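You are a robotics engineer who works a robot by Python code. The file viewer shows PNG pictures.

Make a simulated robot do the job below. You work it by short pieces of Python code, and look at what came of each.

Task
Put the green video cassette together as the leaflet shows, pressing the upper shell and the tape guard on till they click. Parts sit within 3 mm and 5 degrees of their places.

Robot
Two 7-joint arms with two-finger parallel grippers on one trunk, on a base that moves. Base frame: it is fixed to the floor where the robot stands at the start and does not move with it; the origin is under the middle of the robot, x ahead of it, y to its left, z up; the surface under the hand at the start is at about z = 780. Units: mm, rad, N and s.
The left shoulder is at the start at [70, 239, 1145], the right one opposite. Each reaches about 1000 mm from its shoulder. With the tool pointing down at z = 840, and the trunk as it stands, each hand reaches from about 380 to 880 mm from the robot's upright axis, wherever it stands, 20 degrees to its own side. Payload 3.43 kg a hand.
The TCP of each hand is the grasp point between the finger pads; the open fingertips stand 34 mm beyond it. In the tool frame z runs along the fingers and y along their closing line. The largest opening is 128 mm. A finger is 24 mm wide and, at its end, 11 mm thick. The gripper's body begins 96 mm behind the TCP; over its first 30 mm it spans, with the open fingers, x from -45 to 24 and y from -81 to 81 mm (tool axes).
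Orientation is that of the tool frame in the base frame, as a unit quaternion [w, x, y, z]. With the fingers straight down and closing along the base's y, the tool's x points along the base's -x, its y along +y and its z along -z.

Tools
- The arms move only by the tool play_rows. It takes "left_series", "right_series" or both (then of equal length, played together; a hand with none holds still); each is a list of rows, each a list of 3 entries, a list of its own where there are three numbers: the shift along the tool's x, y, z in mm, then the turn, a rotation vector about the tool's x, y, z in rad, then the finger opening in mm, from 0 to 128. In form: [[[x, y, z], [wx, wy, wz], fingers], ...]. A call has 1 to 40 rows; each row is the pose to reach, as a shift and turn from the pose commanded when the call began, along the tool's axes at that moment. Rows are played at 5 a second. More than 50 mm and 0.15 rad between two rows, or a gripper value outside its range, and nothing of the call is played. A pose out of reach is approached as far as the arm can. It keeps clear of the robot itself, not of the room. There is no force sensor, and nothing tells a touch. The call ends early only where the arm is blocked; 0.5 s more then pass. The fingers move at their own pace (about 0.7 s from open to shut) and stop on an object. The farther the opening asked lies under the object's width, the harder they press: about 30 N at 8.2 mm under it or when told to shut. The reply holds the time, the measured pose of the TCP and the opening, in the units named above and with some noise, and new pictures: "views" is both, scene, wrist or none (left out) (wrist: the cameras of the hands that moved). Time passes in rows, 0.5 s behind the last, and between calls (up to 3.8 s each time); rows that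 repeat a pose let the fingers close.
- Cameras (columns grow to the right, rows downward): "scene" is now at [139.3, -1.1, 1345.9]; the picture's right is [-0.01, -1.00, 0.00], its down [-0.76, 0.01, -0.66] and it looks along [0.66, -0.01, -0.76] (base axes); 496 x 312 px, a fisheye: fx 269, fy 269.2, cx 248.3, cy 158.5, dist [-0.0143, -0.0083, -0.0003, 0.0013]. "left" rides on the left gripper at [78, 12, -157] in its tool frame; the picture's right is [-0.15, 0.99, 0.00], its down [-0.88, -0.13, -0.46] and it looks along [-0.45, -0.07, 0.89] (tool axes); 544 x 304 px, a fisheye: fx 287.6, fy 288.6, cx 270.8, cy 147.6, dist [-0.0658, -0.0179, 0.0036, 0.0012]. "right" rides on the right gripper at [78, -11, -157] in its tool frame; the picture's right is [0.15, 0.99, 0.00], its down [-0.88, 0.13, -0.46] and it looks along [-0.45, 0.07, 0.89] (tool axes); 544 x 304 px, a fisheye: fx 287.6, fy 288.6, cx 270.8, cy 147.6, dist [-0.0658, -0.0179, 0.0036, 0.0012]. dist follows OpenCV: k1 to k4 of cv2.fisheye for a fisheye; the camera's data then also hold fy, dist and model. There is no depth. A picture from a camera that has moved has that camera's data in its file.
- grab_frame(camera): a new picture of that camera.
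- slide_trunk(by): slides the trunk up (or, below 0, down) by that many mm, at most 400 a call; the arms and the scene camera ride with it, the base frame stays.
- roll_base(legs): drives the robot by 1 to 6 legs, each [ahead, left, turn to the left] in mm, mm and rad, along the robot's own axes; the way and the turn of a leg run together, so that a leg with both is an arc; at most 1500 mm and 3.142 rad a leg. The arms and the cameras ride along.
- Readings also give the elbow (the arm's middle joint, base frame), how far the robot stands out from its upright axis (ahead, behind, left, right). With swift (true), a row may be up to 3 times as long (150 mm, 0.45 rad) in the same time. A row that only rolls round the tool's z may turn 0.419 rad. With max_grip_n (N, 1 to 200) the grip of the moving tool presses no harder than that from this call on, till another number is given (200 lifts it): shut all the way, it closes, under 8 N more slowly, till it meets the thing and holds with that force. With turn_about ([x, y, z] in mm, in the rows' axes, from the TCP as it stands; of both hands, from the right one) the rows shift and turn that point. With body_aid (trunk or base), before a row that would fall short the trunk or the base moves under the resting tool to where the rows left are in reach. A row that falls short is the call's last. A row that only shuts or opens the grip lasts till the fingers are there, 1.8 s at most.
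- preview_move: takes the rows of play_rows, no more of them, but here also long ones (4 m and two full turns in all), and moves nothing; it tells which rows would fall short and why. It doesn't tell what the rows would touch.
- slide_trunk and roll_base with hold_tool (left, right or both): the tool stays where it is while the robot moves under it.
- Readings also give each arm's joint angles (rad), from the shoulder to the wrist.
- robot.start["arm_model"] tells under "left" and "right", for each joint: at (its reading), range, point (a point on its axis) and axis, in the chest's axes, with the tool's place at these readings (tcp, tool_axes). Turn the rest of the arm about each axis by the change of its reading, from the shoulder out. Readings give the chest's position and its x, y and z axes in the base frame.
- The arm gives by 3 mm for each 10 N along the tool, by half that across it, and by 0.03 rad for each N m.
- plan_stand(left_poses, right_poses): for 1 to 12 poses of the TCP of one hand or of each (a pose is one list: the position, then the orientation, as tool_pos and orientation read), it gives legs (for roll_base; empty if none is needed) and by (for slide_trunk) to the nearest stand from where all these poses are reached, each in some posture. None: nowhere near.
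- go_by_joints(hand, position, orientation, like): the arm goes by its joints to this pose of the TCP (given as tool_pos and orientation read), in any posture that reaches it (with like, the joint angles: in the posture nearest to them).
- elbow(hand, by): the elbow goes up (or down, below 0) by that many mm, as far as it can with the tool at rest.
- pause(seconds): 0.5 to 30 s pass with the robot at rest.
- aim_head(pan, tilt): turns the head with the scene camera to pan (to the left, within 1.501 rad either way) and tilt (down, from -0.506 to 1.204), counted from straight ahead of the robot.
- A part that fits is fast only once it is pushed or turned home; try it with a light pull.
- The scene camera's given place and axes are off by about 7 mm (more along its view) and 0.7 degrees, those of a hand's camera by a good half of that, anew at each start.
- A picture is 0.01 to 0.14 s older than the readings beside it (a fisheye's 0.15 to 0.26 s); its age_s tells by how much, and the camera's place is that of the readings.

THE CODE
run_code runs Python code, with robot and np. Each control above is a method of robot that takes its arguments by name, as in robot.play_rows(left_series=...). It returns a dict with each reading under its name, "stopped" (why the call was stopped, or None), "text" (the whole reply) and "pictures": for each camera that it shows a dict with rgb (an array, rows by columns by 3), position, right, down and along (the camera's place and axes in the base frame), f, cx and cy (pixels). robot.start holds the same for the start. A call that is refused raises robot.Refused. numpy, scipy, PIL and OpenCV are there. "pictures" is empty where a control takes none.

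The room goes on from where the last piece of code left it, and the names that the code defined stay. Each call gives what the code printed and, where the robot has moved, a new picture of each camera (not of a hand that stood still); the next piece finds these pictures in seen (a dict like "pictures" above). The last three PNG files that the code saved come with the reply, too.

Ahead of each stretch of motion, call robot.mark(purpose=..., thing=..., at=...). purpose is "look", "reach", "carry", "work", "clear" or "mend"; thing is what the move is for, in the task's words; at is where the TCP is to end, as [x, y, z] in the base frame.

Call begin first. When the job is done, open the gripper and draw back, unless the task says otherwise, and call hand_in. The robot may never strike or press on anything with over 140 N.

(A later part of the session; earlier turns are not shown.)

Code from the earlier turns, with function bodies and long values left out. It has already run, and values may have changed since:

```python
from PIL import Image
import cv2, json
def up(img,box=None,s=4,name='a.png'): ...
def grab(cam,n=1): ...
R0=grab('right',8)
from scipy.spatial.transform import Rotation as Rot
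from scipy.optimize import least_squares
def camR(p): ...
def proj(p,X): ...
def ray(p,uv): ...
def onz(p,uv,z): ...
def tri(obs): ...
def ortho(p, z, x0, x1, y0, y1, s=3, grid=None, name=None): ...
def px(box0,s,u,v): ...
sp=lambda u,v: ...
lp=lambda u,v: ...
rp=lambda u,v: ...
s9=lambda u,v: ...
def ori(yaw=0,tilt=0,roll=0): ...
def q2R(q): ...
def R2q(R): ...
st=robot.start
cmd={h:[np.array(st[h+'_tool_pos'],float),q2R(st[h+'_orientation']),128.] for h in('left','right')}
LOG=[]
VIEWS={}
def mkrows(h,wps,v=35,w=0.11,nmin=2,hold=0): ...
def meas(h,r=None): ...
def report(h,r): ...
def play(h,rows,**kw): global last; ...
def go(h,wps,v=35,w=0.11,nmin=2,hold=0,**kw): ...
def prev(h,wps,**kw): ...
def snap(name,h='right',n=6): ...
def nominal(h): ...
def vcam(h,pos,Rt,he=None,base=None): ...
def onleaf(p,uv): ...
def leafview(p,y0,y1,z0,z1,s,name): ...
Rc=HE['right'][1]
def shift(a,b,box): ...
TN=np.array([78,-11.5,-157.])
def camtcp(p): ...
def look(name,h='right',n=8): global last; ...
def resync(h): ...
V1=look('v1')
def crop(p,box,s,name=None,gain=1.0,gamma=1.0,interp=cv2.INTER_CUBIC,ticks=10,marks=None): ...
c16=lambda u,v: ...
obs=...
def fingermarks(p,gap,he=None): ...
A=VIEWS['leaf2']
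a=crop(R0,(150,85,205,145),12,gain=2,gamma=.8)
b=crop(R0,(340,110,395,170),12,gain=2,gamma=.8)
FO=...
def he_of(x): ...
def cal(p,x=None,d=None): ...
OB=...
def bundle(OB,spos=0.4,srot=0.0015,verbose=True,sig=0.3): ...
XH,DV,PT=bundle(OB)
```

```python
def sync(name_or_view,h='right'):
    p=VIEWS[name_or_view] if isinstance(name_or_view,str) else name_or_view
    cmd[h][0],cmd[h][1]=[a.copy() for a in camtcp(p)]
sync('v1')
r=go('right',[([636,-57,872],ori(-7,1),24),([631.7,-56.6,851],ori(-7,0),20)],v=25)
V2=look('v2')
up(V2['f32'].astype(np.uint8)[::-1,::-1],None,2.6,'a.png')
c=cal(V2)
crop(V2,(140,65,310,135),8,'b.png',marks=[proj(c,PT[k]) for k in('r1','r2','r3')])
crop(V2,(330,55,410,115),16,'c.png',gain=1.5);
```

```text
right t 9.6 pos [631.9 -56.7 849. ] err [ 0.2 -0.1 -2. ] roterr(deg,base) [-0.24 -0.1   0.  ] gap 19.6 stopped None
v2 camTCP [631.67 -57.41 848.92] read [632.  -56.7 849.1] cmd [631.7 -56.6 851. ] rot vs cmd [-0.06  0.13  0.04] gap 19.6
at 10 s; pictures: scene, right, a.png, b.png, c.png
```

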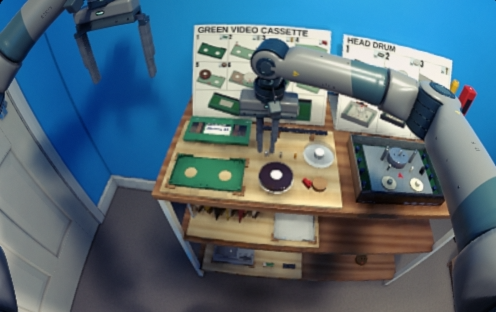

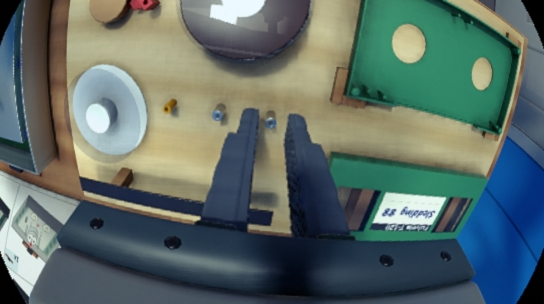

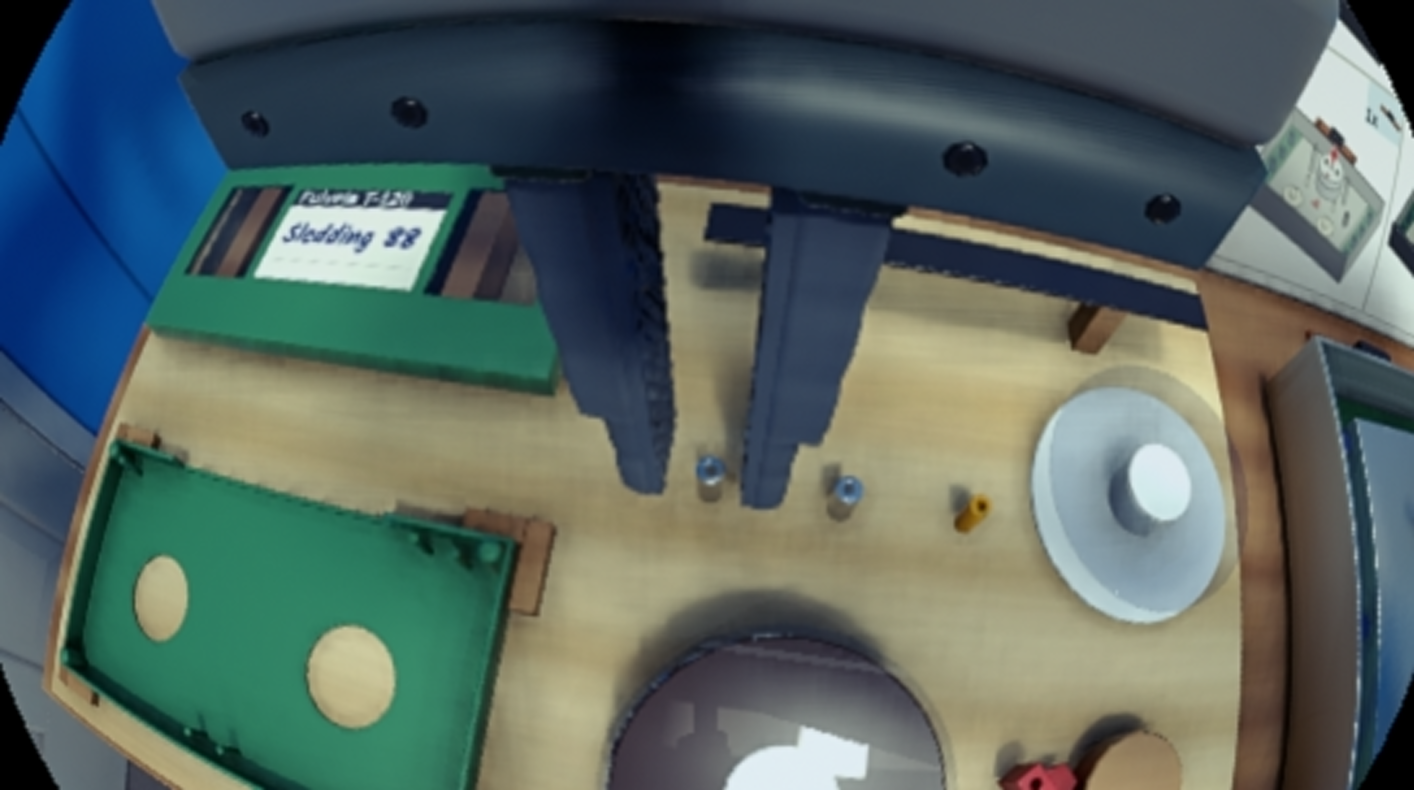

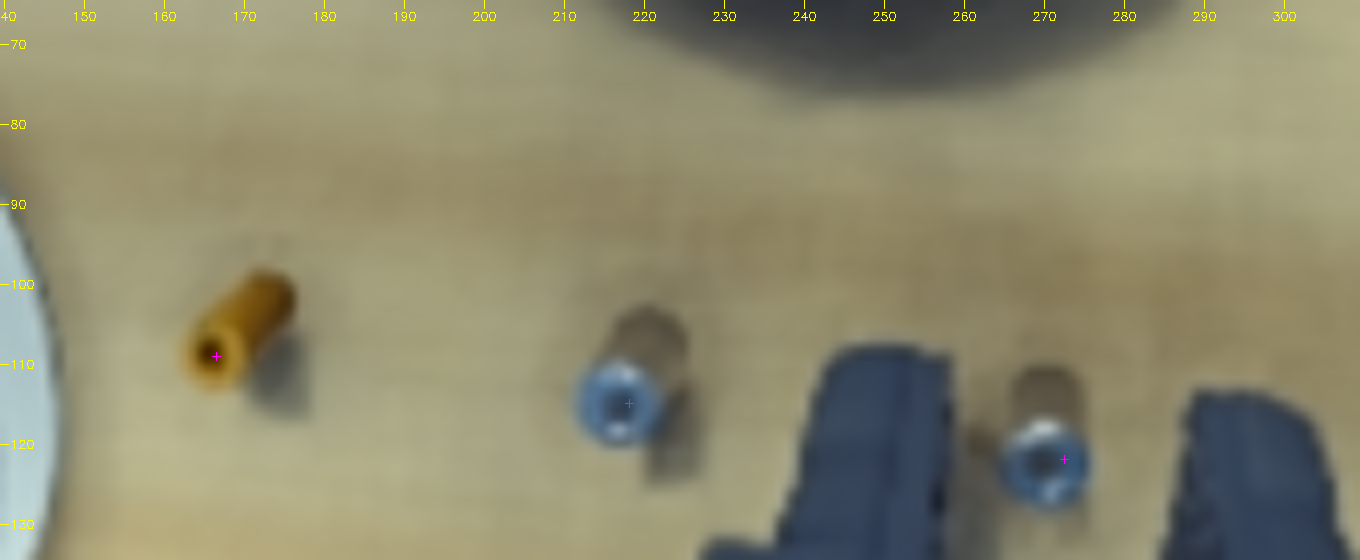

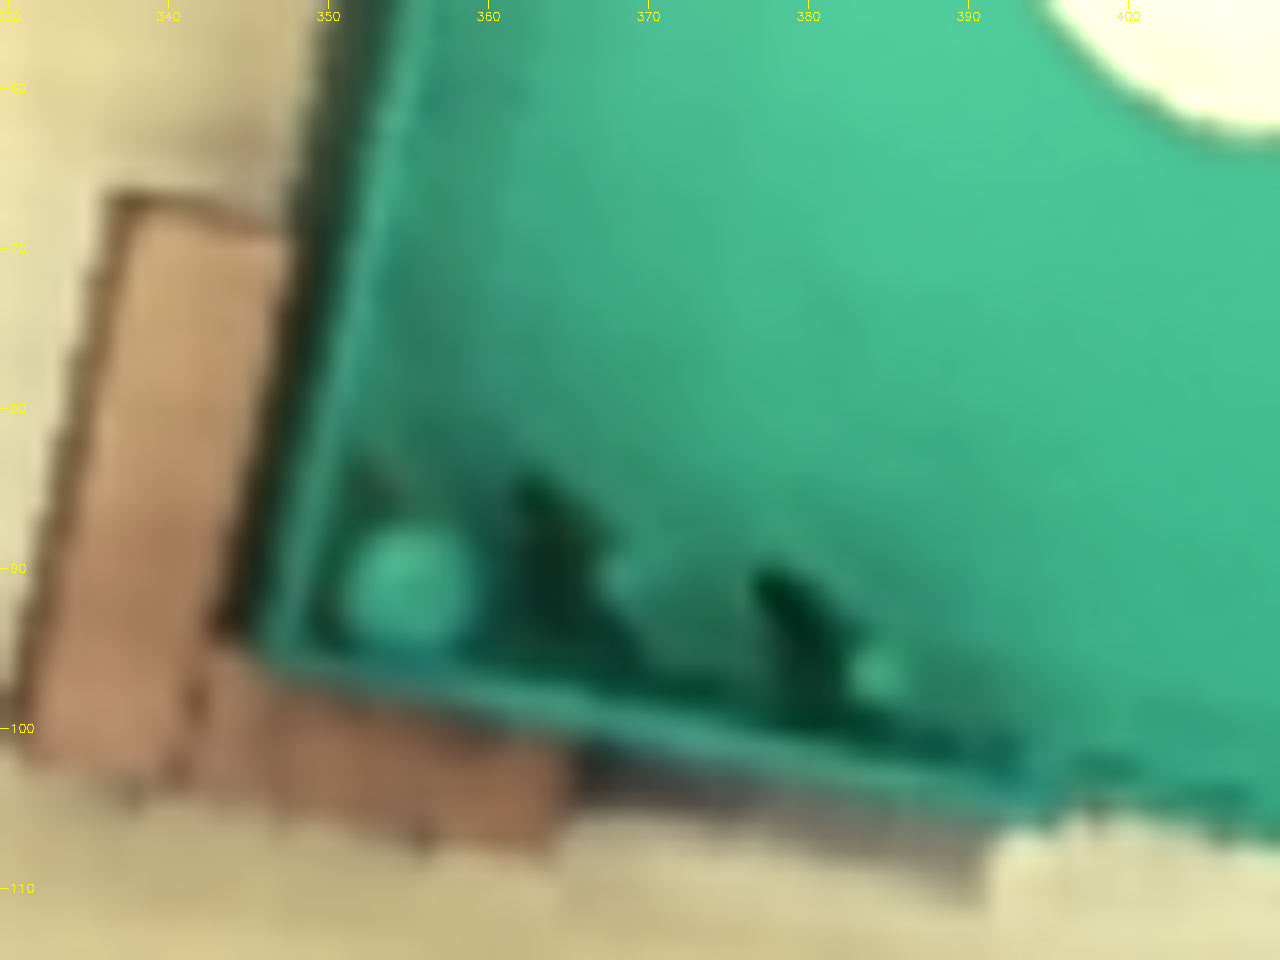

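```python
from scipy.ndimage import map_coordinates, gaussian_filter1d
def sample(p,uv,ch=None):
    im=p['f32']
    return np.stack([map_coordinates(im[...,k],[uv[...,1],uv[...,0]],order=3,mode='nearest') for k in range(3)],-1)
def circfit(c,X,rad,search=2.5,ang=(0,360),wts=(1,1,1),sign=0,n=72,fixr=False,it=3):
    X=np.array(X,float); r0=rad
    for _ in range(it):
        a=np.radians(np.linspace(ang[0],ang[1],n,endpoint=False)); t=np.linspace(-search,search,41)
        Pw=X+np.stack([np.cos(a)[:,None]*(rad+t),np.sin(a)[:,None]*(rad+t),np.zeros((n,41))],-1)
        uv=proj(c,Pw); ok=((uv[...,0]>0.5)&(uv[...,0]<c['f32'].shape[1]-1.5)&(uv[...,1]>0.5)&(uv[...,1]<c['f32'].shape[0]-1.5)).all(1)
        I=sample(c,uv); g=np.gradient(gaussian_filter1d(I,1.5,axis=1),axis=1)
        g=np.linalg.norm(g*np.array(wts),axis=-1) if sign==0 else sign*(g@np.array(wts,float))
        k=np.clip(g[:,2:-2].argmax(1)+2,2,38); i=np.arange(n); den=g[i,k-1]-2*g[i,k]+g[i,k+1]
        tt=t[k]+np.where(np.abs(den)>1e-9,np.clip(0.5*(g[i,k-1]-g[i,k+1])/(den-1e-12),-1,1),0)*(t[1]-t[0])
        ok&=(k>2)&(k<38)
        E=(X[:2]+np.c_[np.cos(a),np.sin(a)]*(rad+tt)[:,None])[ok]
        s=least_squares(lambda q:np.linalg.norm(E-q[:2],axis=1)-(r0 if fixr else q[2]),[X[0],X[1],rad],loss='cauchy',f_scale=0.25)
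        X[:2]=s.x[:2]; rad=r0 if fixr else s.x[2]; search=max(search*0.7,1.2)
    return X,rad,float(np.median(np.abs(s.fun))),int(ok.sum())
def addcirc(key,view,X,rad,**kw):
    c=cal(VIEWS[view],d=DV.get(view)); Xc,rr,e,n=circfit(c,X,rad,**kw); uv=proj(c,Xc)
    print(key,view,Xc.round(2),'r',round(rr,2),'res',round(e,2),n,uv.round(2))
    OB[key]=[o for o in OB.get(key,[]) if o[0]!=view]+[(view,uv)]
for v in('r0','v1','v2'):
    addcirc('holeL',v,[576,142.5,793.5],16.5,wts=(1,0,0),sign=-1,search=4)
    if v!='v1': addcirc('holeR',v,[565,52.5,793.5],16.5,wts=(1,0,0),sign=-1,search=4)
    addcirc('hubE',v,PT['hubE'],13,wts=(1,1,1),sign=-1)
    if v!='v1': addcirc('wood',v,[528.5,-187,801],20,search=3)
addcirc('hubF','r0',[543,-75,824],14,wts=(1,1,1),sign=-1,search=4)
for v in('v1','v2'):
    addcirc('r1',v,PT['r1']+[0,-1*(v=='v2'),0],4,wts=(-1,0,1),sign=-1,search=2)
    addcirc('r2',v,PT['r2'],4,wts=(-1,0,1),sign=-1,search=2)
del OB['hubF']
OB['r3'].append(('v2',(165.9,108.7)))
d16=lambda u,v:px((330,55),16,u,v)
OB['postR']=[('v1',c16(437,275)),('v2',d16(410,588))]
OB['pinR']=[('v1',c16(603,268)),('v2',d16(621,577))]
OB['pinB']=[('v1',c16(817,368)),('v2',d16(877,672))]
OB['corTop']=[('v1',c16(305,352)),('v2',d16(255,667))]
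OB['nestC']=[('v1',c16(112,408)),('v2',d16(5,765))]
FO+=[(19.6,-1,1,px((140,65),8,953,356)),(19.6,1,1,px((140,65),8,1190,390))]
XH,DV,PT=bundle(OB)
```

```text
holeL r0 [576.28 143.11 793.5 ] r 16.26 res 0.26 72 [440.67 150.95]
holeR r0 [564.7  51.6 793.5] r 16.27 res 0.21 72 [406.74 139.14]
hubE r0 [ 627.28 -203.55  808.98] r 13.67 res 0.32 72 [260.42 156.84]
wood r0 [ 527.5  -185.52  801.  ] r 21.84 res 0.29 72 [280.87  98.22]
holeL v1 [575.88 142.88 793.5 ] r 16.13 res 0.11 66 [458.34  14.93]
hubE v1 [ 626.96 -203.97  808.98] r 13.51 res 0.09 72 [133.33  41.84]
holeL v2 [576.78 139.94 793.5 ] r 15.98 res 0.15 72 [481.85  73.5 ]
holeR v2 [565.16  49.16 793.5 ] r 16.1 res 0.09 72 [408.94  43.2 ]
hubE v2 [ 626.9  -204.32  808.98] r 13.35 res 0.08 72 [ 96.86 118.31]
wood v2 [ 527.86 -188.83  801.  ] r 19.84 res 0.12 34 [106.56  -1.2 ]
hubF r0 [542.18 -74.81 824.  ] r 13.96 res 0.19 72 [351.33 123.17]
r1 v1 [631.98 -56.45 806.43] r 4.14 res 0.08 72 [279.82  39.19]
r2 v1 [626.74 -96.19 807.  ] r 4.25 res 0.09 72 [236.89  33.57]
r1 v2 [632.52 -58.32 806.43] r 3.99 res 0.06 72 [270.28 122.96]
r2 v2 [626.87 -97.47 807.  ] r 3.89 res 0.04 72 [216.74 115.35]
he [-0.31  0.9   5.74] [0.13 0.01 0.18] gapoff,w [ 1.05 -0.75] sd [0.63 0.65 0.89] [0.18 0.16 0.12] cost 15.9
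  r0 [-0.16 -0.01 -0.05] [0.   0.05 0.04]
  v1 [ 0.45 -0.57 -0.41] [-0.02 -0.05 -0.03]
  v2 [-0.17  0.66  0.62] [-0.01  0.    0.01]
  r1 [633.32 -57.55 804.53] [('r0', [0.2, 0.0]), ('v1', [-0.3, 0.2]), ('v2', [0.1, -0.2])]
  r2 [627.81 -97.26 805.  ] [('r0', [0.0, -0.0]), ('v1', [-0.0, 0.0]), ('v2', [0.0, 0.0])]
  r3 [ 622.13 -137.18  805.86] [('v1', [0.2, -0.1]), ('r0', [-0.0, -0.3]), ('v2', [-0.1, 0.3])]
  holeL [577.21 142.31 790.88] [('r0', [0.0, -0.0]), ('v1', [-0.1, -0.0]), ('v2', [0.0, 0.0])]
  hubE [ 627.5  -204.89  808.63] [('r0', [-0.0, -0.2]), ('v1', [0.1, -0.1]), ('v2', [-0.1, 0.2])]
  holeR [565.36  50.37 792.03] [('r0', [0.1, 0.0]), ('v2', [-0.0, 0.0])]
  wood [ 527.79 -187.19  803.16] [('r0', [-0.2, 0.3]), ('v2', [0.1, -0.2])]
  postR [605.85   3.46 806.03] [('v1', [-0.3, 0.1]), ('v2', [0.2, -0.1])]
  pinR [603.64  12.47 809.5 ] [('v1', [-0.3, 0.1]), ('v2', [0.2, -0.1])]
  pinB [608.51  27.99 804.7 ] [('v1', [-0.1, 0.0]), ('v2', [0.1, -0.0])]
  corTop [612.62  -1.58 797.73] [('v1', [0.4, -0.1]), ('v2', [-0.2, 0.1])]
  nestC [616.77 -14.09 801.87] [('v1', [0.1, -0.0]), ('v2', [-0.0, 0.0])]
at 10 s; pictures: none, as the robot has not moved
```

```python
R0['tcp'],R0['Rt']=meas('right',st); R0['read']=st
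for v in ('r0','leaf2','v1','v2'):
    p=VIEWS[v]; t,Rt=camtcp(p); print(v,'cam-read base',(t-p['tcp']).round(2),'tool',(Rt.T@(t-p['tcp'])).round(2),'rot',np.degrees(Rot.from_matrix(Rt@p['Rt'].T).as_rotvec()).round(2), 'campos in read tool',(p['Rt'].T@(p['position']-p['tcp'])).round(2))
def setmode(m):
    for v,p in VIEWS.items():
        if 'tcp' not in p or p.get('cam','right')!='right': continue
        t,Rt=camtcp(p)
        p['nom']={0:(t,Rt),1:(p['tcp'],p['Rt']),2:(p['tcp'],Rt),3:((t+p['tcp'])/2,Rot.from_matrix([Rt,p['Rt']]).mean().as_matrix())}[m]
for m in (1,2,3):
    setmode(m); print('mode',m)
    import io,contextlib
    f=io.StringIO()
    with contextlib.redirect_stdout(f): XH,DV,PT=bundle(OB)
    print('\n'.join(l[:90] for l in f.getvalue().split('\n')[:1]),f.getvalue().split('\n')[0][-10:]); print('\n'.join(l[:48] for l in f.getvalue().split('\n')[1:]))
for l in LOG: print(l[2]['chest position'],l[2]['chest axes'],l[2]['robot x, y, heading'])
```

```text
r0 cam-read base [ 0.19 -0.99  1.47] tool [-0.18 -0.98 -1.47] rot [-0.  0. -0.] campos in read tool [  77.82  -12.48 -158.47]
leaf2 cam-read base [ 0.1  -1.27  1.76] tool [-1.46 -1.23 -1.03] rot [0.01 0.25 0.19] campos in read tool [  75.83  -13.23 -158.34]
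v1 cam-read base [-1.05  0.02  1.79] tool [ 0.78 -0.11 -1.93] rot [0.07 0.26 0.13] campos in read tool [  78.    -11.93 -159.29]
v2 cam-read base [-0.33 -0.71 -0.18] tool [ 0.25 -0.75  0.18] rot [0.17 0.23 0.04] campos in read tool [  77.56  -12.69 -157.13]
mode 1
he [-0.11  1.05  5.64] [ 0.14 -0.02  0.29] gapoff,w [ 1.11 -0.73] sd [0.6  0.59 0.87] [0.1  cost 11.8
  r0 [ 0.11 -0.04  0.  ] [-0.01 -0.02  0.01]
  v1 [-0.16 -0.28  0.18] [-0.02  0.02  0.  ]
  v2 [ 0.04  0.36 -0.19] [ 0.01 -0.01 -0.03]
  r1 [634.02 -57.27 803.89] [('r0', [0.1, 0.1]),
  r2 [628.35 -96.93 804.55] [('r0', [-0.0, 0.1])
  r3 [ 622.49 -136.76  805.59] [('v1', [0.0, -0.
  holeL [578.67 142.92 789.27] [('r0', [-0.1, -0
  hubE [ 627.57 -204.29  808.63] [('r0', [0.1, -
  holeR [566.42  50.87 790.87] [('r0', [0.0, 0.0
  wood [ 528.08 -186.5   802.66] [('r0', [-0.2, 
  postR [606.82   3.88 804.92] [('v1', [-0.2, 0.
  pinR [604.6   12.88 808.44] [('v1', [-0.1, 0.1
  pinB [609.48  28.26 803.9 ] [('v1', [0.0, -0.0
  corTop [613.66  -1.13 796.43] [('v1', [0.5, -0
  nestC [617.69 -13.75 800.9 ] [('v1', [0.1, -0.

mode 2
he [-0.04  0.91  5.74] [ 0.11 -0.05  0.25] gapoff,w [ 1.09 -0.74] sd [0.59 0.57 0.87] [0.1  cost 11.8
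  r0 [ 0.06 -0.02  0.  ] [ 0.   -0.01  0.01]
  v1 [-0.02 -0.29  0.08] [-0.01  0.01 -0.02]
  v2 [-0.03  0.32 -0.08] [-0.01 -0.01  0.01]
  r1 [633.52 -57.18 804.64] [('r0', [0.2, 0.1]),
  r2 [628.   -96.75 805.03] [('r0', [0.0, 0.0]),
  r3 [ 622.28 -136.54  805.87] [('v1', [0.1, -0.
  holeL [577.83 141.73 791.39] [('r0', [-0.0, 0.
  hubE [ 627.56 -204.04  808.55] [('r0', [0.0, -
  holeR [565.94  50.63 791.94] [('r0', [0.1, 0.0
  wood [ 528.12 -186.33  803.05] [('r0', [-0.2, 
  postR [606.18   3.57 806.38] [('v1', [-0.2, 0.
  pinR [603.97  12.51 809.92] [('v1', [-0.2, 0.1
  pinB [608.77  27.81 805.47] [('v1', [0.0, -0.0
  corTop [612.94  -1.4  797.99] [('v1', [0.5, -0
  nestC [617.03 -13.91 802.22] [('v1', [0.1, -0.

mode 3
he [-0.21  1.    5.69] [ 0.14 -0.    0.23] gapoff,w [ 1.08 -0.74] sd [0.59 0.61 0.87] [0.1  cost 12.3
  r0 [-0.04 -0.03 -0.03] [-0.01  0.02  0.03]
  v1 [ 0.12 -0.4  -0.11] [-0.02 -0.02 -0.01]
  v2 [-0.08  0.51  0.14] [ 0.   -0.   -0.01]
  r1 [633.68 -57.4  804.08] [('r0', [0.2, 0.1]),
  r2 [628.09 -97.1  804.66] [('r0', [0.0, 0.0]),
  r3 [ 622.32 -136.99  805.62] [('v1', [0.1, -0.
  holeL [577.92 142.71 789.87] [('r0', [-0.0, -0
  hubE [ 627.55 -204.62  808.54] [('r0', [0.0, -
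  holeR [565.87  50.63 791.32] [('r0', [0.1, 0.0
  wood [ 527.93 -186.88  802.81] [('r0', [-0.2, 
  postR [606.34   3.7  805.29] [('v1', [-0.2, 0.
  pinR [604.13  12.72 808.77] [('v1', [-0.2, 0.1
  pinB [609.01  28.18 804.09] [('v1', [-0.0, 0.0
  corTop [613.14  -1.34 796.93] [('v1', [0.5, -0
  nestC [617.23 -13.9  801.23] [('v1', [0.1, -0.

[5.2, -0.4, 1146.2] [[1.0, 0.0, -0.0047], [0.0, 1.0, -0.0005], [0.0047, 0.0005, 1.0]] [-1.3, -0.7, 0.005]
[5.3, -0.1, 1146.2] [[1.0, 0.0, -0.0048], [0.0, 1.0, -0.0008], [0.0048, 0.0008, 1.0]] [-1.3, -0.7, 0.005]
[5.2, -0.2, 1146.2] [[1.0, 0.0, -0.0047], [0.0, 1.0, -0.0007], [0.0047, 0.0007, 1.0]] [-1.3, -0.7, 0.005]
at 10 s; pictures: none, as the robot has not moved
```

```python
setmode(2); XH,DV,PT=bundle(OB,verbose=False)
def pose_of(v):
    p=VIEWS[v]; t,Rt=p['nom']; d=DV.get(v,np.zeros(6))
    return t+d[:3],Rot.from_rotvec(d[3:]).as_matrix()@Rt
def sync(v,h='right'):
    cmd[h][0],cmd[h][1]=[a.copy() for a in pose_of(v)]
_look=look
def look(name,h='right',n=8):
    p=_look(name,h,n)
    if h=='right': p['nom']=(p['tcp'],camtcp(p)[1])
    return p
sync('v2'); print(cmd['right'][0],PT['r1'])
tgt=np.array([PT['r1'][0],PT['r1'][1],PT['r1'][2]-5.5+34])
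robot.mark(purpose='reach',thing='first steel guide roller',at=tgt.tolist())
r=go('right',[(tgt,ori(-7,0),16)],v=8)
V3=look('v3')
c=cal(V3)
crop(V3,(235,95,310,150),16,'b.png',gain=1.4,marks=[proj(c,PT[k]) for k in('r1',)]+fingermarks(V3,V3['gap']+1.1,he_of(XH)));
```

```text
[631.9658 -56.3796 849.022 ] [633.5187 -57.1832 804.6364]
right t 11.1 pos [633.5 -56.6 834.5] err [-0.   0.6  1.4] roterr(deg,base) [-0.22  0.13 -0.11] gap 15.4 stopped None
v3 camTCP [634.19 -58.68 835.38] read [633.6 -56.7 834.2] cmd [633.52 -57.18 833.14] rot vs cmd [-0.04  0.23  0.01] gap 15.4
at 12 s; pictures: scene, right, b.png
```

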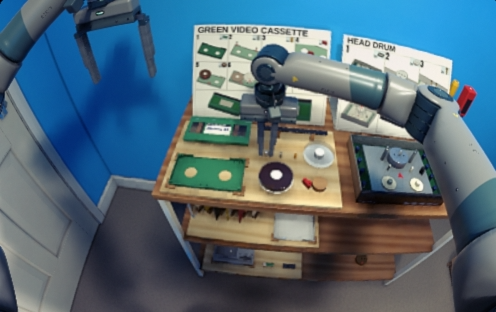

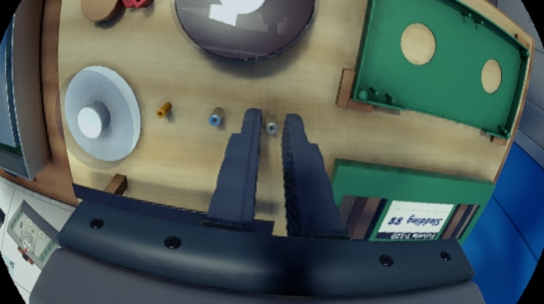

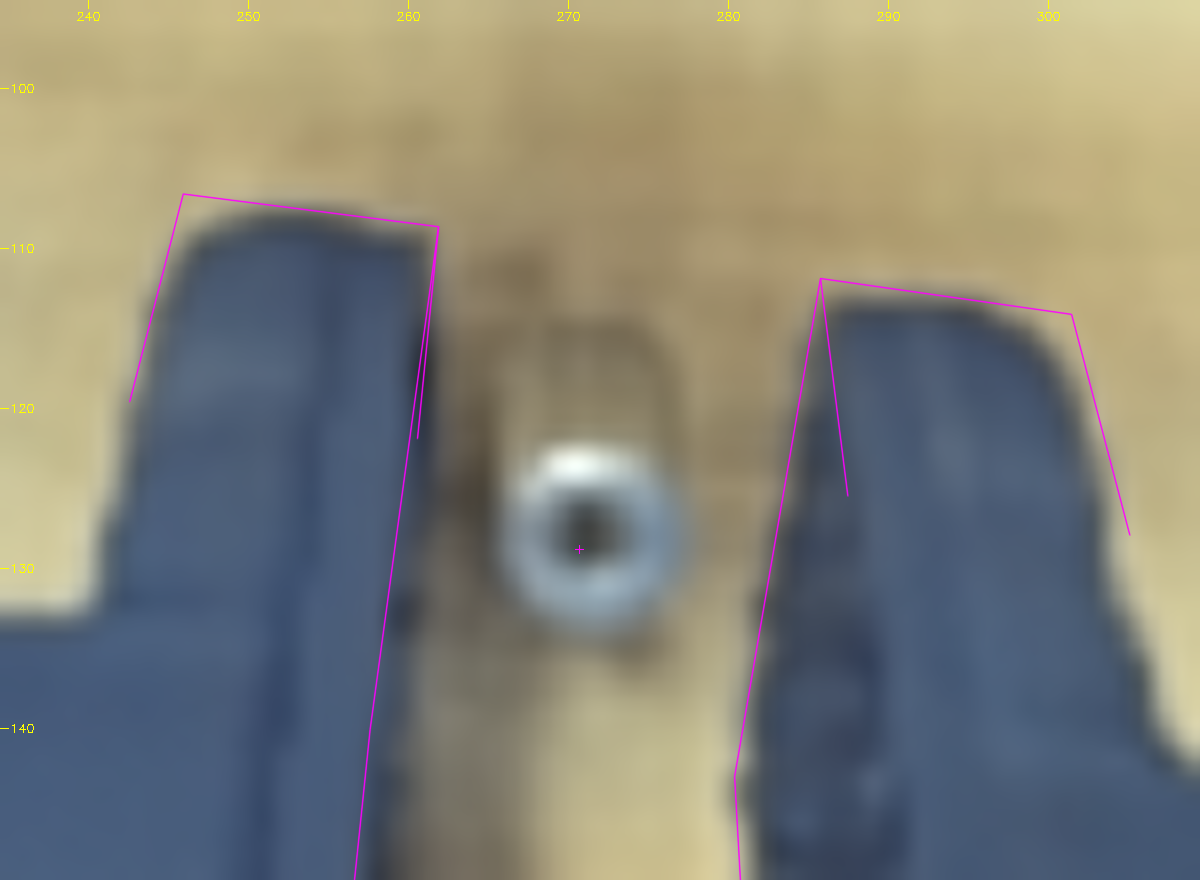

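```python
def C(v): return cal(VIEWS[v],d=DV.get(v))
def patch(c,X,half,s=2.0):
    n=int(half*s); t=np.arange(-n,n+1)/s
    A_,B_=np.meshgrid(t,t,indexing='ij'); uv=proj(c,np.stack([X[0]+A_,X[1]+B_,np.full_like(A_,X[2])],-1))
    ok=(uv[...,0].min()>0 and uv[...,1].min()>0 and uv[...,0].max()<543 and uv[...,1].max()<303)
    return sample(c,uv).mean(-1).astype(np.float32),ok
def track(key,ref,views,X,half=7,blur=1.0,mincc=0.85):
    X=np.array(X,float); a,ok=patch(C(ref),X,half); obs=[(ref,proj(C(ref),X))]; a=cv2.GaussianBlur(a,(0,0),blur*2)
    for v in views:
        b,ok=patch(C(v),X,half+4)
        if not ok: continue
        b=cv2.GaussianBlur(b,(0,0),blur*2)
        m=cv2.matchTemplate(b,a[3:-3,3:-3],cv2.TM_CCOEFF_NORMED); i,j=np.unravel_index(m.argmax(),m.shape)
        w=np.array([[1,0,j],[0,1,i]],np.float32)
        try: cc,w=cv2.findTransformECC(np.ascontiguousarray(a[3:-3,3:-3]),b,w,cv2.MOTION_TRANSLATION,(3,100,1e-6),None,1)
        except Exception as e: continue
        d=np.array([(w[1,2]-11)/2,(w[0,2]-11)/2,0]); print(key,v,'cc',round(cc,3),d[:2].round(2))
        if cc>mincc: obs.append((v,proj(C(v),X+d)))
    old=[o for o in OB.get(key,[]) if o[0] not in [q[0] for q in obs]]
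    if len(obs)+len(old)>1: OB[key]=old+obs
v='v3'
addcirc('holeL',v,PT['holeL'],16.2,wts=(1,0,0),sign=-1,search=4)
addcirc('holeR',v,PT['holeR'],16.2,wts=(1,0,0),sign=-1,search=4)
addcirc('hubE',v,PT['hubE'],13.5,wts=(1,1,1),sign=-1)
addcirc('r2',v,PT['r2'],4,wts=(-1,0,1),sign=-1,search=2)
addcirc('r1',v,PT['r1'],4,wts=(-1,0,1),sign=-1,search=2)
a=ortho(C('v1'),820,660,790,-40,200,3,20); b=ortho(C('v2'),820,660,790,-40,200,3,20); c_=ortho(C('v3'),820,660,790,-40,200,3,20)
Image.fromarray(np.vstack([a,b,c_])).save('a.png')
crop(V3,(335,60,415,120),16,'c.png',gain=1.5);
```

```text
holeL v3 [577.47 142.29 791.39] r 15.89 res 0.2 72 [491.26  75.85]
holeR v3 [565.61  51.25 791.94] r 16.05 res 0.11 72 [418.28  43.64]
hubE v3 [ 626.68 -203.16  808.55] r 13.42 res 0.11 72 [ 88.62 122.71]
r2 v3 [627.43 -96.05 805.03] r 4.0 res 0.06 72 [214.23 120.13]
r1 v3 [633.12 -56.6  804.64] r 4.07 res 0.05 72 [271.58 128.31]
at 12 s; pictures: a.png, c.png
```

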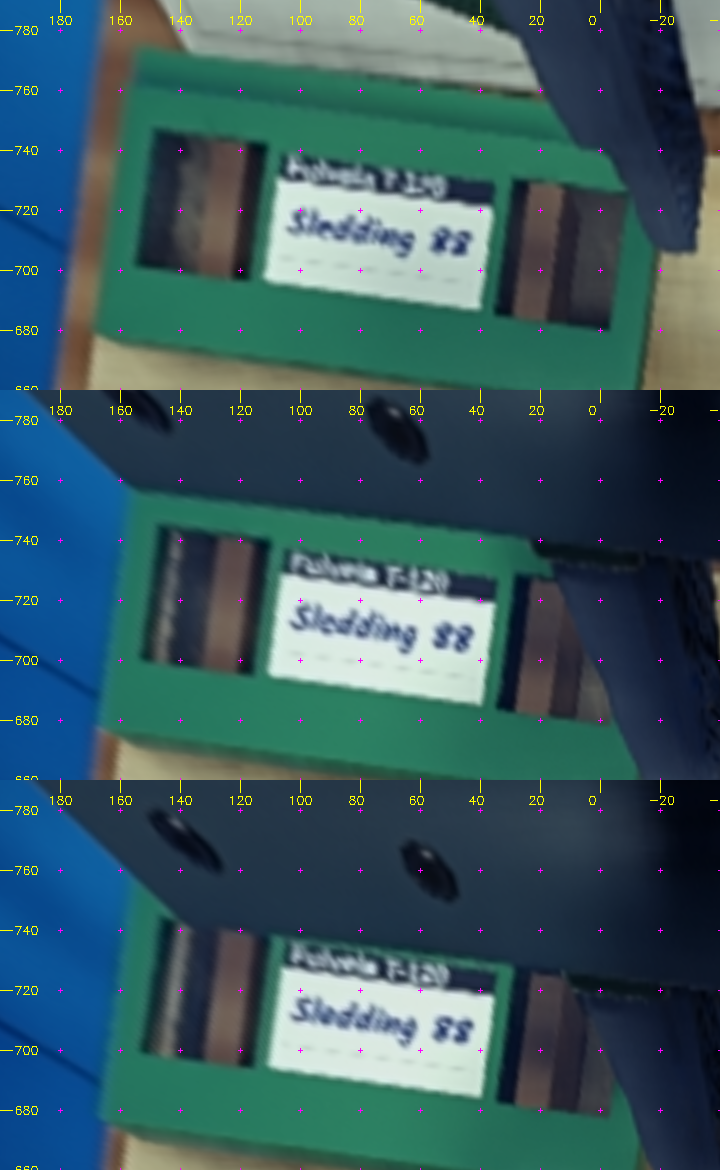

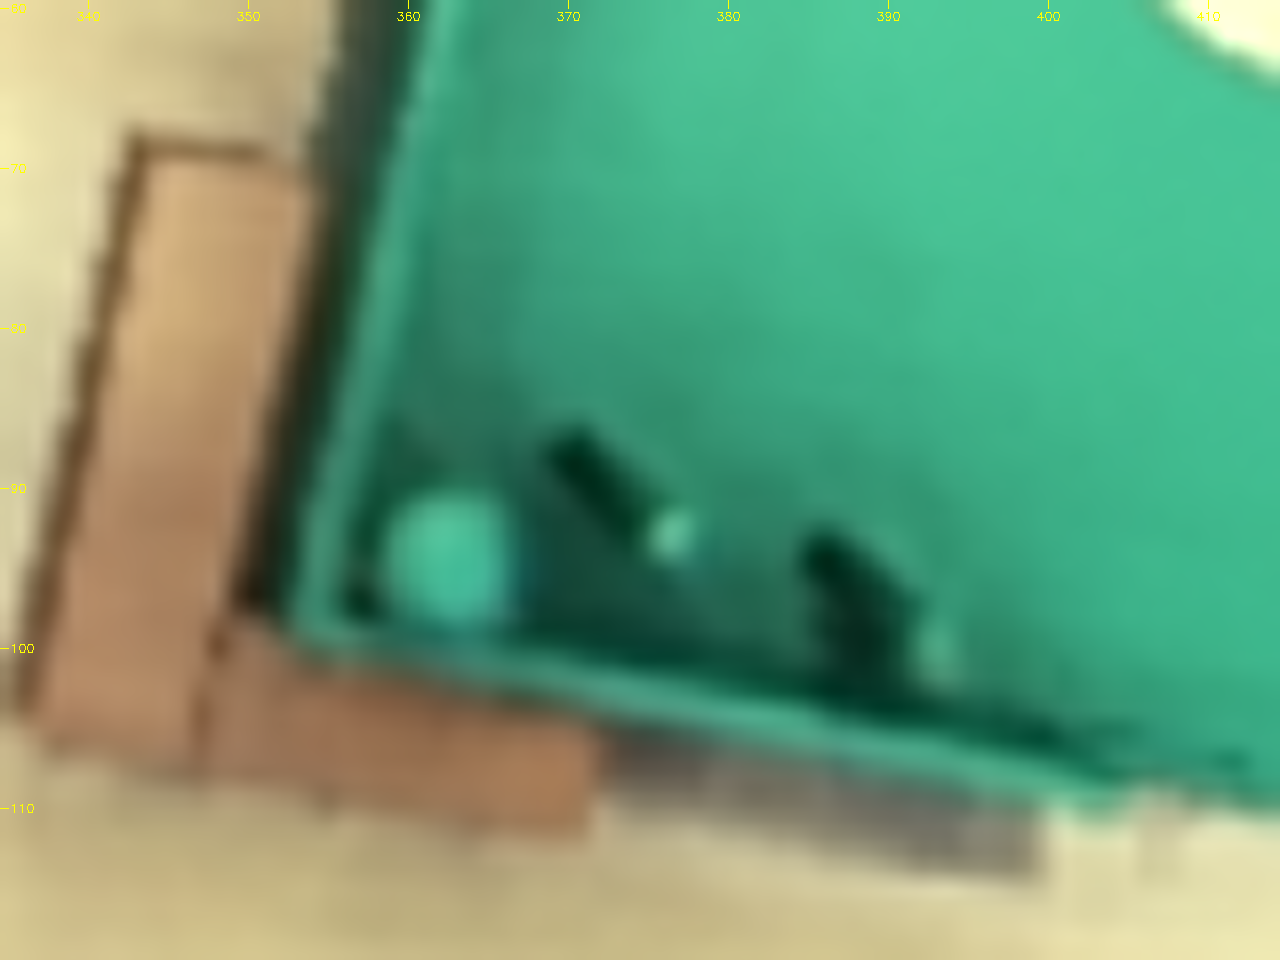

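```python
for k,X in dict(lab1=[696,111],lab2=[687,41],lab3=[709,50],lab4=[714,96],lab5=[710,72]).items():
    track(k,'v1',['v2','v3'],X+[818.5],half=7)
e16=lambda u,v:px((335,60),16,u,v)
OB['postR'].append(('v3',e16(450,560))); OB['pinR'].append(('v3',e16(670,533))); OB['pinB'].append(('v3',e16(932,645)))
FO+=[(15.4,-1,1,px((235,95),16,436,233)),(15.4,1,1,px((235,95),16,817,298))]
setmode(3)
XH,DV,PT=bundle(OB,spos=0.6,srot=0.002,sig=0.2)
for v in ('r0','v1','v2','v3'):
    t,Rt=pose_of(v); p=VIEWS[v]; tc,Rcam=camtcp(p)
    e=lambda R:np.degrees(Rot.from_matrix(R@Rt.T).as_rotvec()).round(2)
    print(v,t.round(2),'read',(p['tcp']-t).round(2),e(p['Rt']),'cam',(tc-t).round(2),e(Rcam), ('cmd',(p['cmd'][0]-t).round(2),e(p['cmd'][1])) if 'cmd' in p else '')
```

```text
lab1 v2 cc 0.999 [-1.06 -0.95]
lab1 v3 cc 1.0 [-1.75 -0.92]
lab2 v2 cc 0.998 [-0.99 -0.65]
lab2 v3 cc 0.999 [-1.82 -0.39]
lab3 v2 cc 0.983 [-1.2  -0.46]
lab3 v3 cc 0.99 [-2.03 -0.31]
lab4 v2 cc 0.971 [-1.38 -1.  ]
lab4 v3 cc 0.983 [-2.21 -0.93]
lab5 v2 cc 0.986 [-1.17 -0.68]
lab5 v3 cc 0.988 [-2.05 -0.66]
he [-0.18  1.    5.64] [ 0.14 -0.01  0.24] gapoff,w [ 1.11 -0.73] sd [0.62 0.61 0.8 ] [0.17 0.16 0.13] cost 21.1
  r0 [-0.   -0.07 -0.05] [0.   0.02 0.05]
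  v1 [ 0.12 -0.57 -0.07] [-0.   -0.01 -0.05]
  v2 [-0.11  0.46  0.27] [-0.01 -0.02 -0.04]
  v3 [-0.    0.12 -0.12] [-0.03  0.01  0.04]
  r1 [633.63 -57.51 804.52] [('r0', [0.1, 0.1]), ('v1', [-0.3, 0.3]), ('v2', [0.1, -0.0]), ('v3', [0.0, -0.1])]
  r2 [627.99 -97.12 805.  ] [('r0', [0.0, 0.0]), ('v1', [-0.0, 0.0]), ('v2', [0.0, 0.0]), ('v3', [-0.0, -0.1])]
  r3 [ 622.19 -137.    805.93] [('v1', [0.1, -0.1]), ('r0', [-0.0, -0.2]), ('v2', [-0.1, 0.2])]
  holeL [578.06 142.99 789.69] [('r0', [-0.0, -0.0]), ('v1', [0.0, -0.1]), ('v2', [0.0, 0.1]), ('v3', [-0.0, 0.0])]
  hubE [ 627.31 -204.6   808.82] [('r0', [0.0, -0.2]), ('v1', [-0.0, -0.1]), ('v2', [0.0, 0.1]), ('v3', [0.0, 0.1])]
  holeR [565.98  50.81 791.15] [('r0', [0.0, 0.0]), ('v2', [0.0, 0.1]), ('v3', [-0.0, -0.1])]
  wood [ 527.83 -186.81  803.09] [('r0', [-0.2, 0.3]), ('v2', [0.0, -0.1])]
  postR [606.24   3.5  806.06] [('v1', [-0.2, 0.1]), ('v2', [0.2, 0.0]), ('v3', [-0.0, -0.1])]
  pinR [604.49  13.62 806.  ] [('v1', [-0.1, 0.1]), ('v2', [0.1, -0.6]), ('v3', [-0.0, 0.2])]
  pinB [609.18  28.39 803.49] [('v1', [-0.0, 0.0]), ('v2', [-0.0, -0.1]), ('v3', [0.1, 0.1])]
  corTop [613.23  -1.27 796.77] [('v1', [0.5, -0.1]), ('v2', [-0.2, 0.0])]
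  nestC [617.24 -13.95 801.38] [('v1', [0.1, -0.0]), ('v2', [-0.1, 0.0])]
  lab1 [699.32 114.91 812.91] [('v1', [-0.0, 0.0]), ('v2', [0.0, 0.0]), ('v3', [0.0, -0.0])]
  lab2 [689.89  43.01 813.19] [('v1', [-0.1, 0.0]), ('v2', [0.0, -0.0]), ('v3', [0.0, 0.0])]
  lab3 [712.39  52.36 813.2 ] [('v1', [0.1, -0.0]), ('v2', [-0.1, 0.0]), ('v3', [-0.0, -0.0])]
  lab4 [718.12  99.97 812.27] [('v1', [0.0, -0.0]), ('v2', [0.0, 0.0]), ('v3', [-0.0, -0.0])]
  lab5 [713.64  74.97 812.9 ] [('v1', [0.0, 0.0]), ('v2', [-0.0, -0.0]), ('v3', [0.0, 0.0])]
r0 [ 479.59 -207.76 1065.08] read [-0.09  0.56 -0.68] [-0.   -0.02 -0.05] cam [ 0.1  -0.42  0.79] [-0.   -0.02 -0.05] 
v1 [668.79 -61.56 928.43] read [ 0.41  0.56 -0.83] [-0.03 -0.12 -0.02] cam [-0.64  0.58  0.97] [0.04 0.14 0.11] ('cmd', array([-0.79, -0.44,  1.57]), array([0.08, 0.38, 0.  ]))
v2 [631.72 -56.6  849.28] read [ 0.28 -0.1  -0.18] [-0.07 -0.1   0.02] cam [-0.06 -0.81 -0.35] [0.1  0.13 0.05] ('cmd', array([-0.02, -0.  ,  1.72]), array([0.16, 0.  , 0.01]))
v3 [633.89 -57.57 834.67] read [-0.29  0.87 -0.47] [-0.07 -0.12 -0.1 ] cam [ 0.3  -1.11  0.71] [0.12 0.1  0.02] ('cmd', array([-0.37,  0.39, -1.53]), array([ 0.16, -0.13,  0.01]))
at 12 s; pictures: none, as the robot has not moved
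```

```python
EQ=[['holeL','holeR'],['r1','r2'],['lab1','lab2','lab3','lab4','lab5']]
INT=np.zeros(4)
def withint(c,k):
    c=dict(c); c['f']=287.6*(1+k[0]); c['fy']=288.6*(1+k[0]); c['cx']=270.8+k[1]; c['cy']=147.6+k[2]; c['dist']=np.array([-0.0658+k[3],-0.0179,0.0036,0.0012]); return c
def cal(p,x=None,d=None,k=None):
    x=XH if x is None else x; k=INT if k is None else k
    t,Rt=p['nom']
    if d is not None: t=t+d[:3]; Rt=Rot.from_rotvec(d[3:]).as_matrix()@Rt
    return withint(vcam('right',t,Rt,he_of(x),base=p),k)
def toolcam(): return withint(vcam('right',np.zeros(3),np.eye(3),he_of(XH)),INT)
from scipy.sparse import lil_matrix
LOWW={'corTop':3,'nestC':3,'wood':2,'pinR':2,'pinB':2,'postR':2,'r3':1.5}
EXTRA=[]
def bundle(OB,spos=0.6,srot=0.002,verbose=2,sig=0.15,sint=(0.004,1,1,0.004)):
    global XH,DV,PT,INT,FG
    names=[k for k in OB if len(OB[k])>1]; vs=sorted({v for k in names for v,_ in OB[k]})
    X0=np.array([PT[k] if k in PT else tri([(C(v),np.array(uv,float)) for v,uv in OB[k]])[0] for k in names])
    ix={k:i for i,k in enumerate(names)}
    by={v:([ix[k] for k in names for w,_ in OB[k] if w==v],np.array([uv for k in names for w,uv in OB[k] if w==v],float),np.array([LOWW.get(k,1) for k in names for w,_ in OB[k] if w==v])) for v in vs}
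    F=np.array([[g,sy,sx,uv[0],uv[1]] for g,sy,sx,uv in FO]); nb=12
    def res(x):
        out=[x[:3]/3,x[3:6]/0.005,[x[6]/1.5,x[7]/0.7],x[8:12]/np.array(sint)]
        c=withint(vcam('right',np.zeros(3),np.eye(3),he_of(x)),x[8:12])
        out.append(((proj(c,np.c_[F[:,2]*(12+x[7]),F[:,1]*(F[:,0]+x[6])/2,np.full(len(F),34)])-F[:,3:])/0.4).ravel())
        D=x[nb:nb+6*len(vs)].reshape(-1,6); out+= [D[:,:3].ravel()/spos,D[:,3:].ravel()/srot]
        Xs=x[nb+6*len(vs):].reshape(-1,3)
        for i,v in enumerate(vs):
            ii,uv,w=by[v]; out.append(((proj(cal(VIEWS[v],x,D[i],x[8:12]),Xs[ii])-uv)/sig/w[:,None]).ravel())
        for e in EQ:
            z=np.array([Xs[ix[k],2] for k in e if k in ix])
            if len(z)>1: out.append((z-z.mean())/0.05)
        for f in EXTRA: out.append(np.atleast_1d(f(lambda k:Xs[ix[k]])))
        return np.concatenate(out)
    s=least_squares(res,np.r_[XH,1,-.7,INT,np.concatenate([DV.get(v,np.zeros(6)) for v in vs]),X0.ravel()],x_scale='jac',loss='soft_l1',max_nfev=40)
    x=s.x; XH=x[:6]; FG=x[6:8]; INT=x[8:12]; DV.update(dict(zip(vs,x[nb:nb+6*len(vs)].reshape(-1,6)))); PT.update(dict(zip(names,x[nb+6*len(vs):].reshape(-1,3))))
    if verbose:
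        sd=np.sqrt(np.diag(np.linalg.inv(s.jac.T@s.jac)))
        print('he',x[:3].round(2),np.degrees(x[3:6]).round(2),'fg',x[6:8].round(2),'int',INT.round(4),'sd',sd[:3].round(2),np.degrees(sd[3:6]).round(2),sd[8:12].round(4),'cost',round(s.cost,1))
    if verbose>1:
        for v in vs: print(' ',v,DV[v][:3].round(2),np.degrees(DV[v][3:]).round(2),'pose',pose_of(v)[0].round(2))
        for k in names: print(' ',k,PT[k].round(2),'maxres',[(v,round(float(e),2)) for v,e in sorted([(v,np.linalg.norm(proj(C(v),PT[k])-uv)) for v,uv in OB[k]],key=lambda a:-a[1])[:2]])
bundle(OB,sint=(1e-5,1e-3,1e-3,1e-5))
bundle(OB)
```

```text
he [-0.24  0.71  5.61] [0.06 0.01 0.22] fg [ 1.11 -0.73] int [-0. -0. -0. -0.] sd [0.61 0.56 0.8 ] [0.15 0.16 0.13] [0.    0.001 0.001 0.   ] cost 19.0
  r0 [-0.05 -0.1  -0.08] [-0.02  0.01 -0.  ] pose [ 479.55 -207.79 1065.05]
  v1 [ 0.14 -0.64 -0.15] [-0.01 -0.01 -0.02] pose [668.81 -61.63 928.35]
  v2 [-0.08  0.5   0.31] [ 0.   -0.   -0.02] pose [631.76 -56.56 849.32]
  v3 [-0.01  0.16 -0.05] [0.   0.   0.06] pose [633.88 -57.53 834.74]
  r1 [633.46 -57.47 805.01] maxres [('v1', 0.35), ('r0', 0.26)]
  r2 [628.   -97.08 805.02] maxres [('r0', 0.06), ('v3', 0.05)]
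  r3 [ 622.22 -136.93  805.95] maxres [('v2', 0.25), ('v1', 0.22)]
  holeL [577.77 141.98 791.21] maxres [('r0', 0.08), ('v1', 0.07)]
  hubE [ 627.41 -204.54  808.66] maxres [('r0', 0.16), ('v1', 0.11)]
  holeR [565.93  50.95 791.21] maxres [('r0', 0.08), ('v2', 0.07)]
  wood [ 527.91 -186.75  803.05] maxres [('r0', 0.45), ('v2', 0.18)]
  postR [606.05   3.34 806.78] maxres [('v1', 0.17), ('v2', 0.16)]
  pinR [604.25  13.29 807.12] maxres [('v2', 0.6), ('v3', 0.31)]
  pinB [608.91  28.09 804.45] maxres [('v2', 0.15), ('v3', 0.12)]
  corTop [612.88  -1.62 798.15] maxres [('v1', 0.51), ('v2', 0.34)]
  nestC [617.01 -14.08 802.21] maxres [('v1', 0.15), ('v2', 0.12)]
  lab1 [698.76 114.48 813.78] maxres [('v3', 0.03), ('v1', 0.03)]
  lab2 [689.53  42.87 813.78] maxres [('v1', 0.06), ('v2', 0.05)]
  lab3 [712.    52.23 813.78] maxres [('v1', 0.1), ('v2', 0.06)]
  lab4 [717.01  99.08 813.78] maxres [('v1', 0.1), ('v2', 0.06)]
  lab5 [713.03  74.62 813.78] maxres [('v2', 0.04), ('v3', 0.03)]
he [-0.21  0.85  5.74] [0.07 0.04 0.2 ] fg [ 1.1  -0.73] int [-0.0001  0.2158 -0.2233 -0.0026] sd [0.74 0.64 1.04] [0.2  0.2  0.15] [0.0035 0.8755 0.8421 0.0029] cost 18.4
  r0 [-0.07 -0.06 -0.08] [-0.01  0.01  0.01] pose [ 479.52 -207.76 1065.06]
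  v1 [ 0.13 -0.59 -0.14] [-0.01 -0.03 -0.02] pose [668.81 -61.59 928.36]
  v2 [-0.06  0.47  0.31] [-0.    0.01 -0.03] pose [631.77 -56.59 849.32]
  v3 [ 0.01  0.12 -0.07] [-0.01  0.01  0.06] pose [633.9  -57.57 834.72]
  r1 [633.5  -57.5  804.94] maxres [('v1', 0.33), ('r0', 0.24)]
  r2 [628.05 -97.13 804.94] maxres [('r0', 0.06), ('v3', 0.05)]
  r3 [ 622.23 -136.98  805.99] maxres [('v2', 0.25), ('v1', 0.22)]
  holeL [577.56 142.02 791.49] maxres [('r0', 0.06), ('v2', 0.04)]
  hubE [ 627.3  -204.59  809.02] maxres [('r0', 0.14), ('v1', 0.1)]
  holeR [565.86  50.79 791.49] maxres [('v2', 0.06), ('r0', 0.05)]
  wood [ 527.73 -186.84  803.56] maxres [('r0', 0.41), ('v2', 0.17)]
  postR [606.11   3.35 806.59] maxres [('v1', 0.2), ('v2', 0.17)]
  pinR [604.31  13.34 806.85] maxres [('v2', 0.61), ('v3', 0.29)]
  pinB [608.97  28.14 804.21] maxres [('v2', 0.15), ('v3', 0.11)]
  corTop [612.94  -1.62 797.94] maxres [('v1', 0.48), ('v2', 0.32)]
  nestC [617.09 -14.07 801.96] maxres [('v1', 0.13), ('v2', 0.1)]
  lab1 [698.88 114.65 813.68] maxres [('v3', 0.05), ('v1', 0.05)]
  lab2 [689.61  42.88 813.67] maxres [('v1', 0.05), ('v2', 0.05)]
  lab3 [712.1   52.26 813.67] maxres [('v1', 0.1), ('v2', 0.06)]
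  lab4 [717.14  99.21 813.67] maxres [('v1', 0.09), ('v2', 0.05)]
  lab5 [713.14  74.69 813.67] maxres [('v2', 0.05), ('v3', 0.03)]
at 12 s; pictures: none, as the robot has not moved
```

```python
def rel(h,d,g=None,R=None):
    return (cmd[h][0]+np.array(d,float),cmd[h][1] if R is None else R,cmd[h][2] if g is None else g)
sync('v3')
rows=mkrows('right',[rel('right',[-0.3,0,-1.2],16)],nmin=1)
rows=[rows[-1],[rows[-1][0],rows[-1][1],0.0]]
r=play('right',rows,max_grip_n=12)
V4=look('v4')
crop(V4,(235,95,310,150),16,'b.png',gain=1.4);
```

```text
right t 12.5 pos [634.1 -57.1 833. ] err [ 0.5  0.5 -0.5] roterr(deg,base) [ 0.26 -0.14 -0.  ] gap 7.0 stopped None
v4 camTCP [634.13 -57.67 833.52] read [634.1 -57.2 832.9] cmd [633.6  -57.57 833.52] rot vs cmd [0.45 0.15 0.13] gap 7.0
at 13 s; pictures: scene, right, b.png
```

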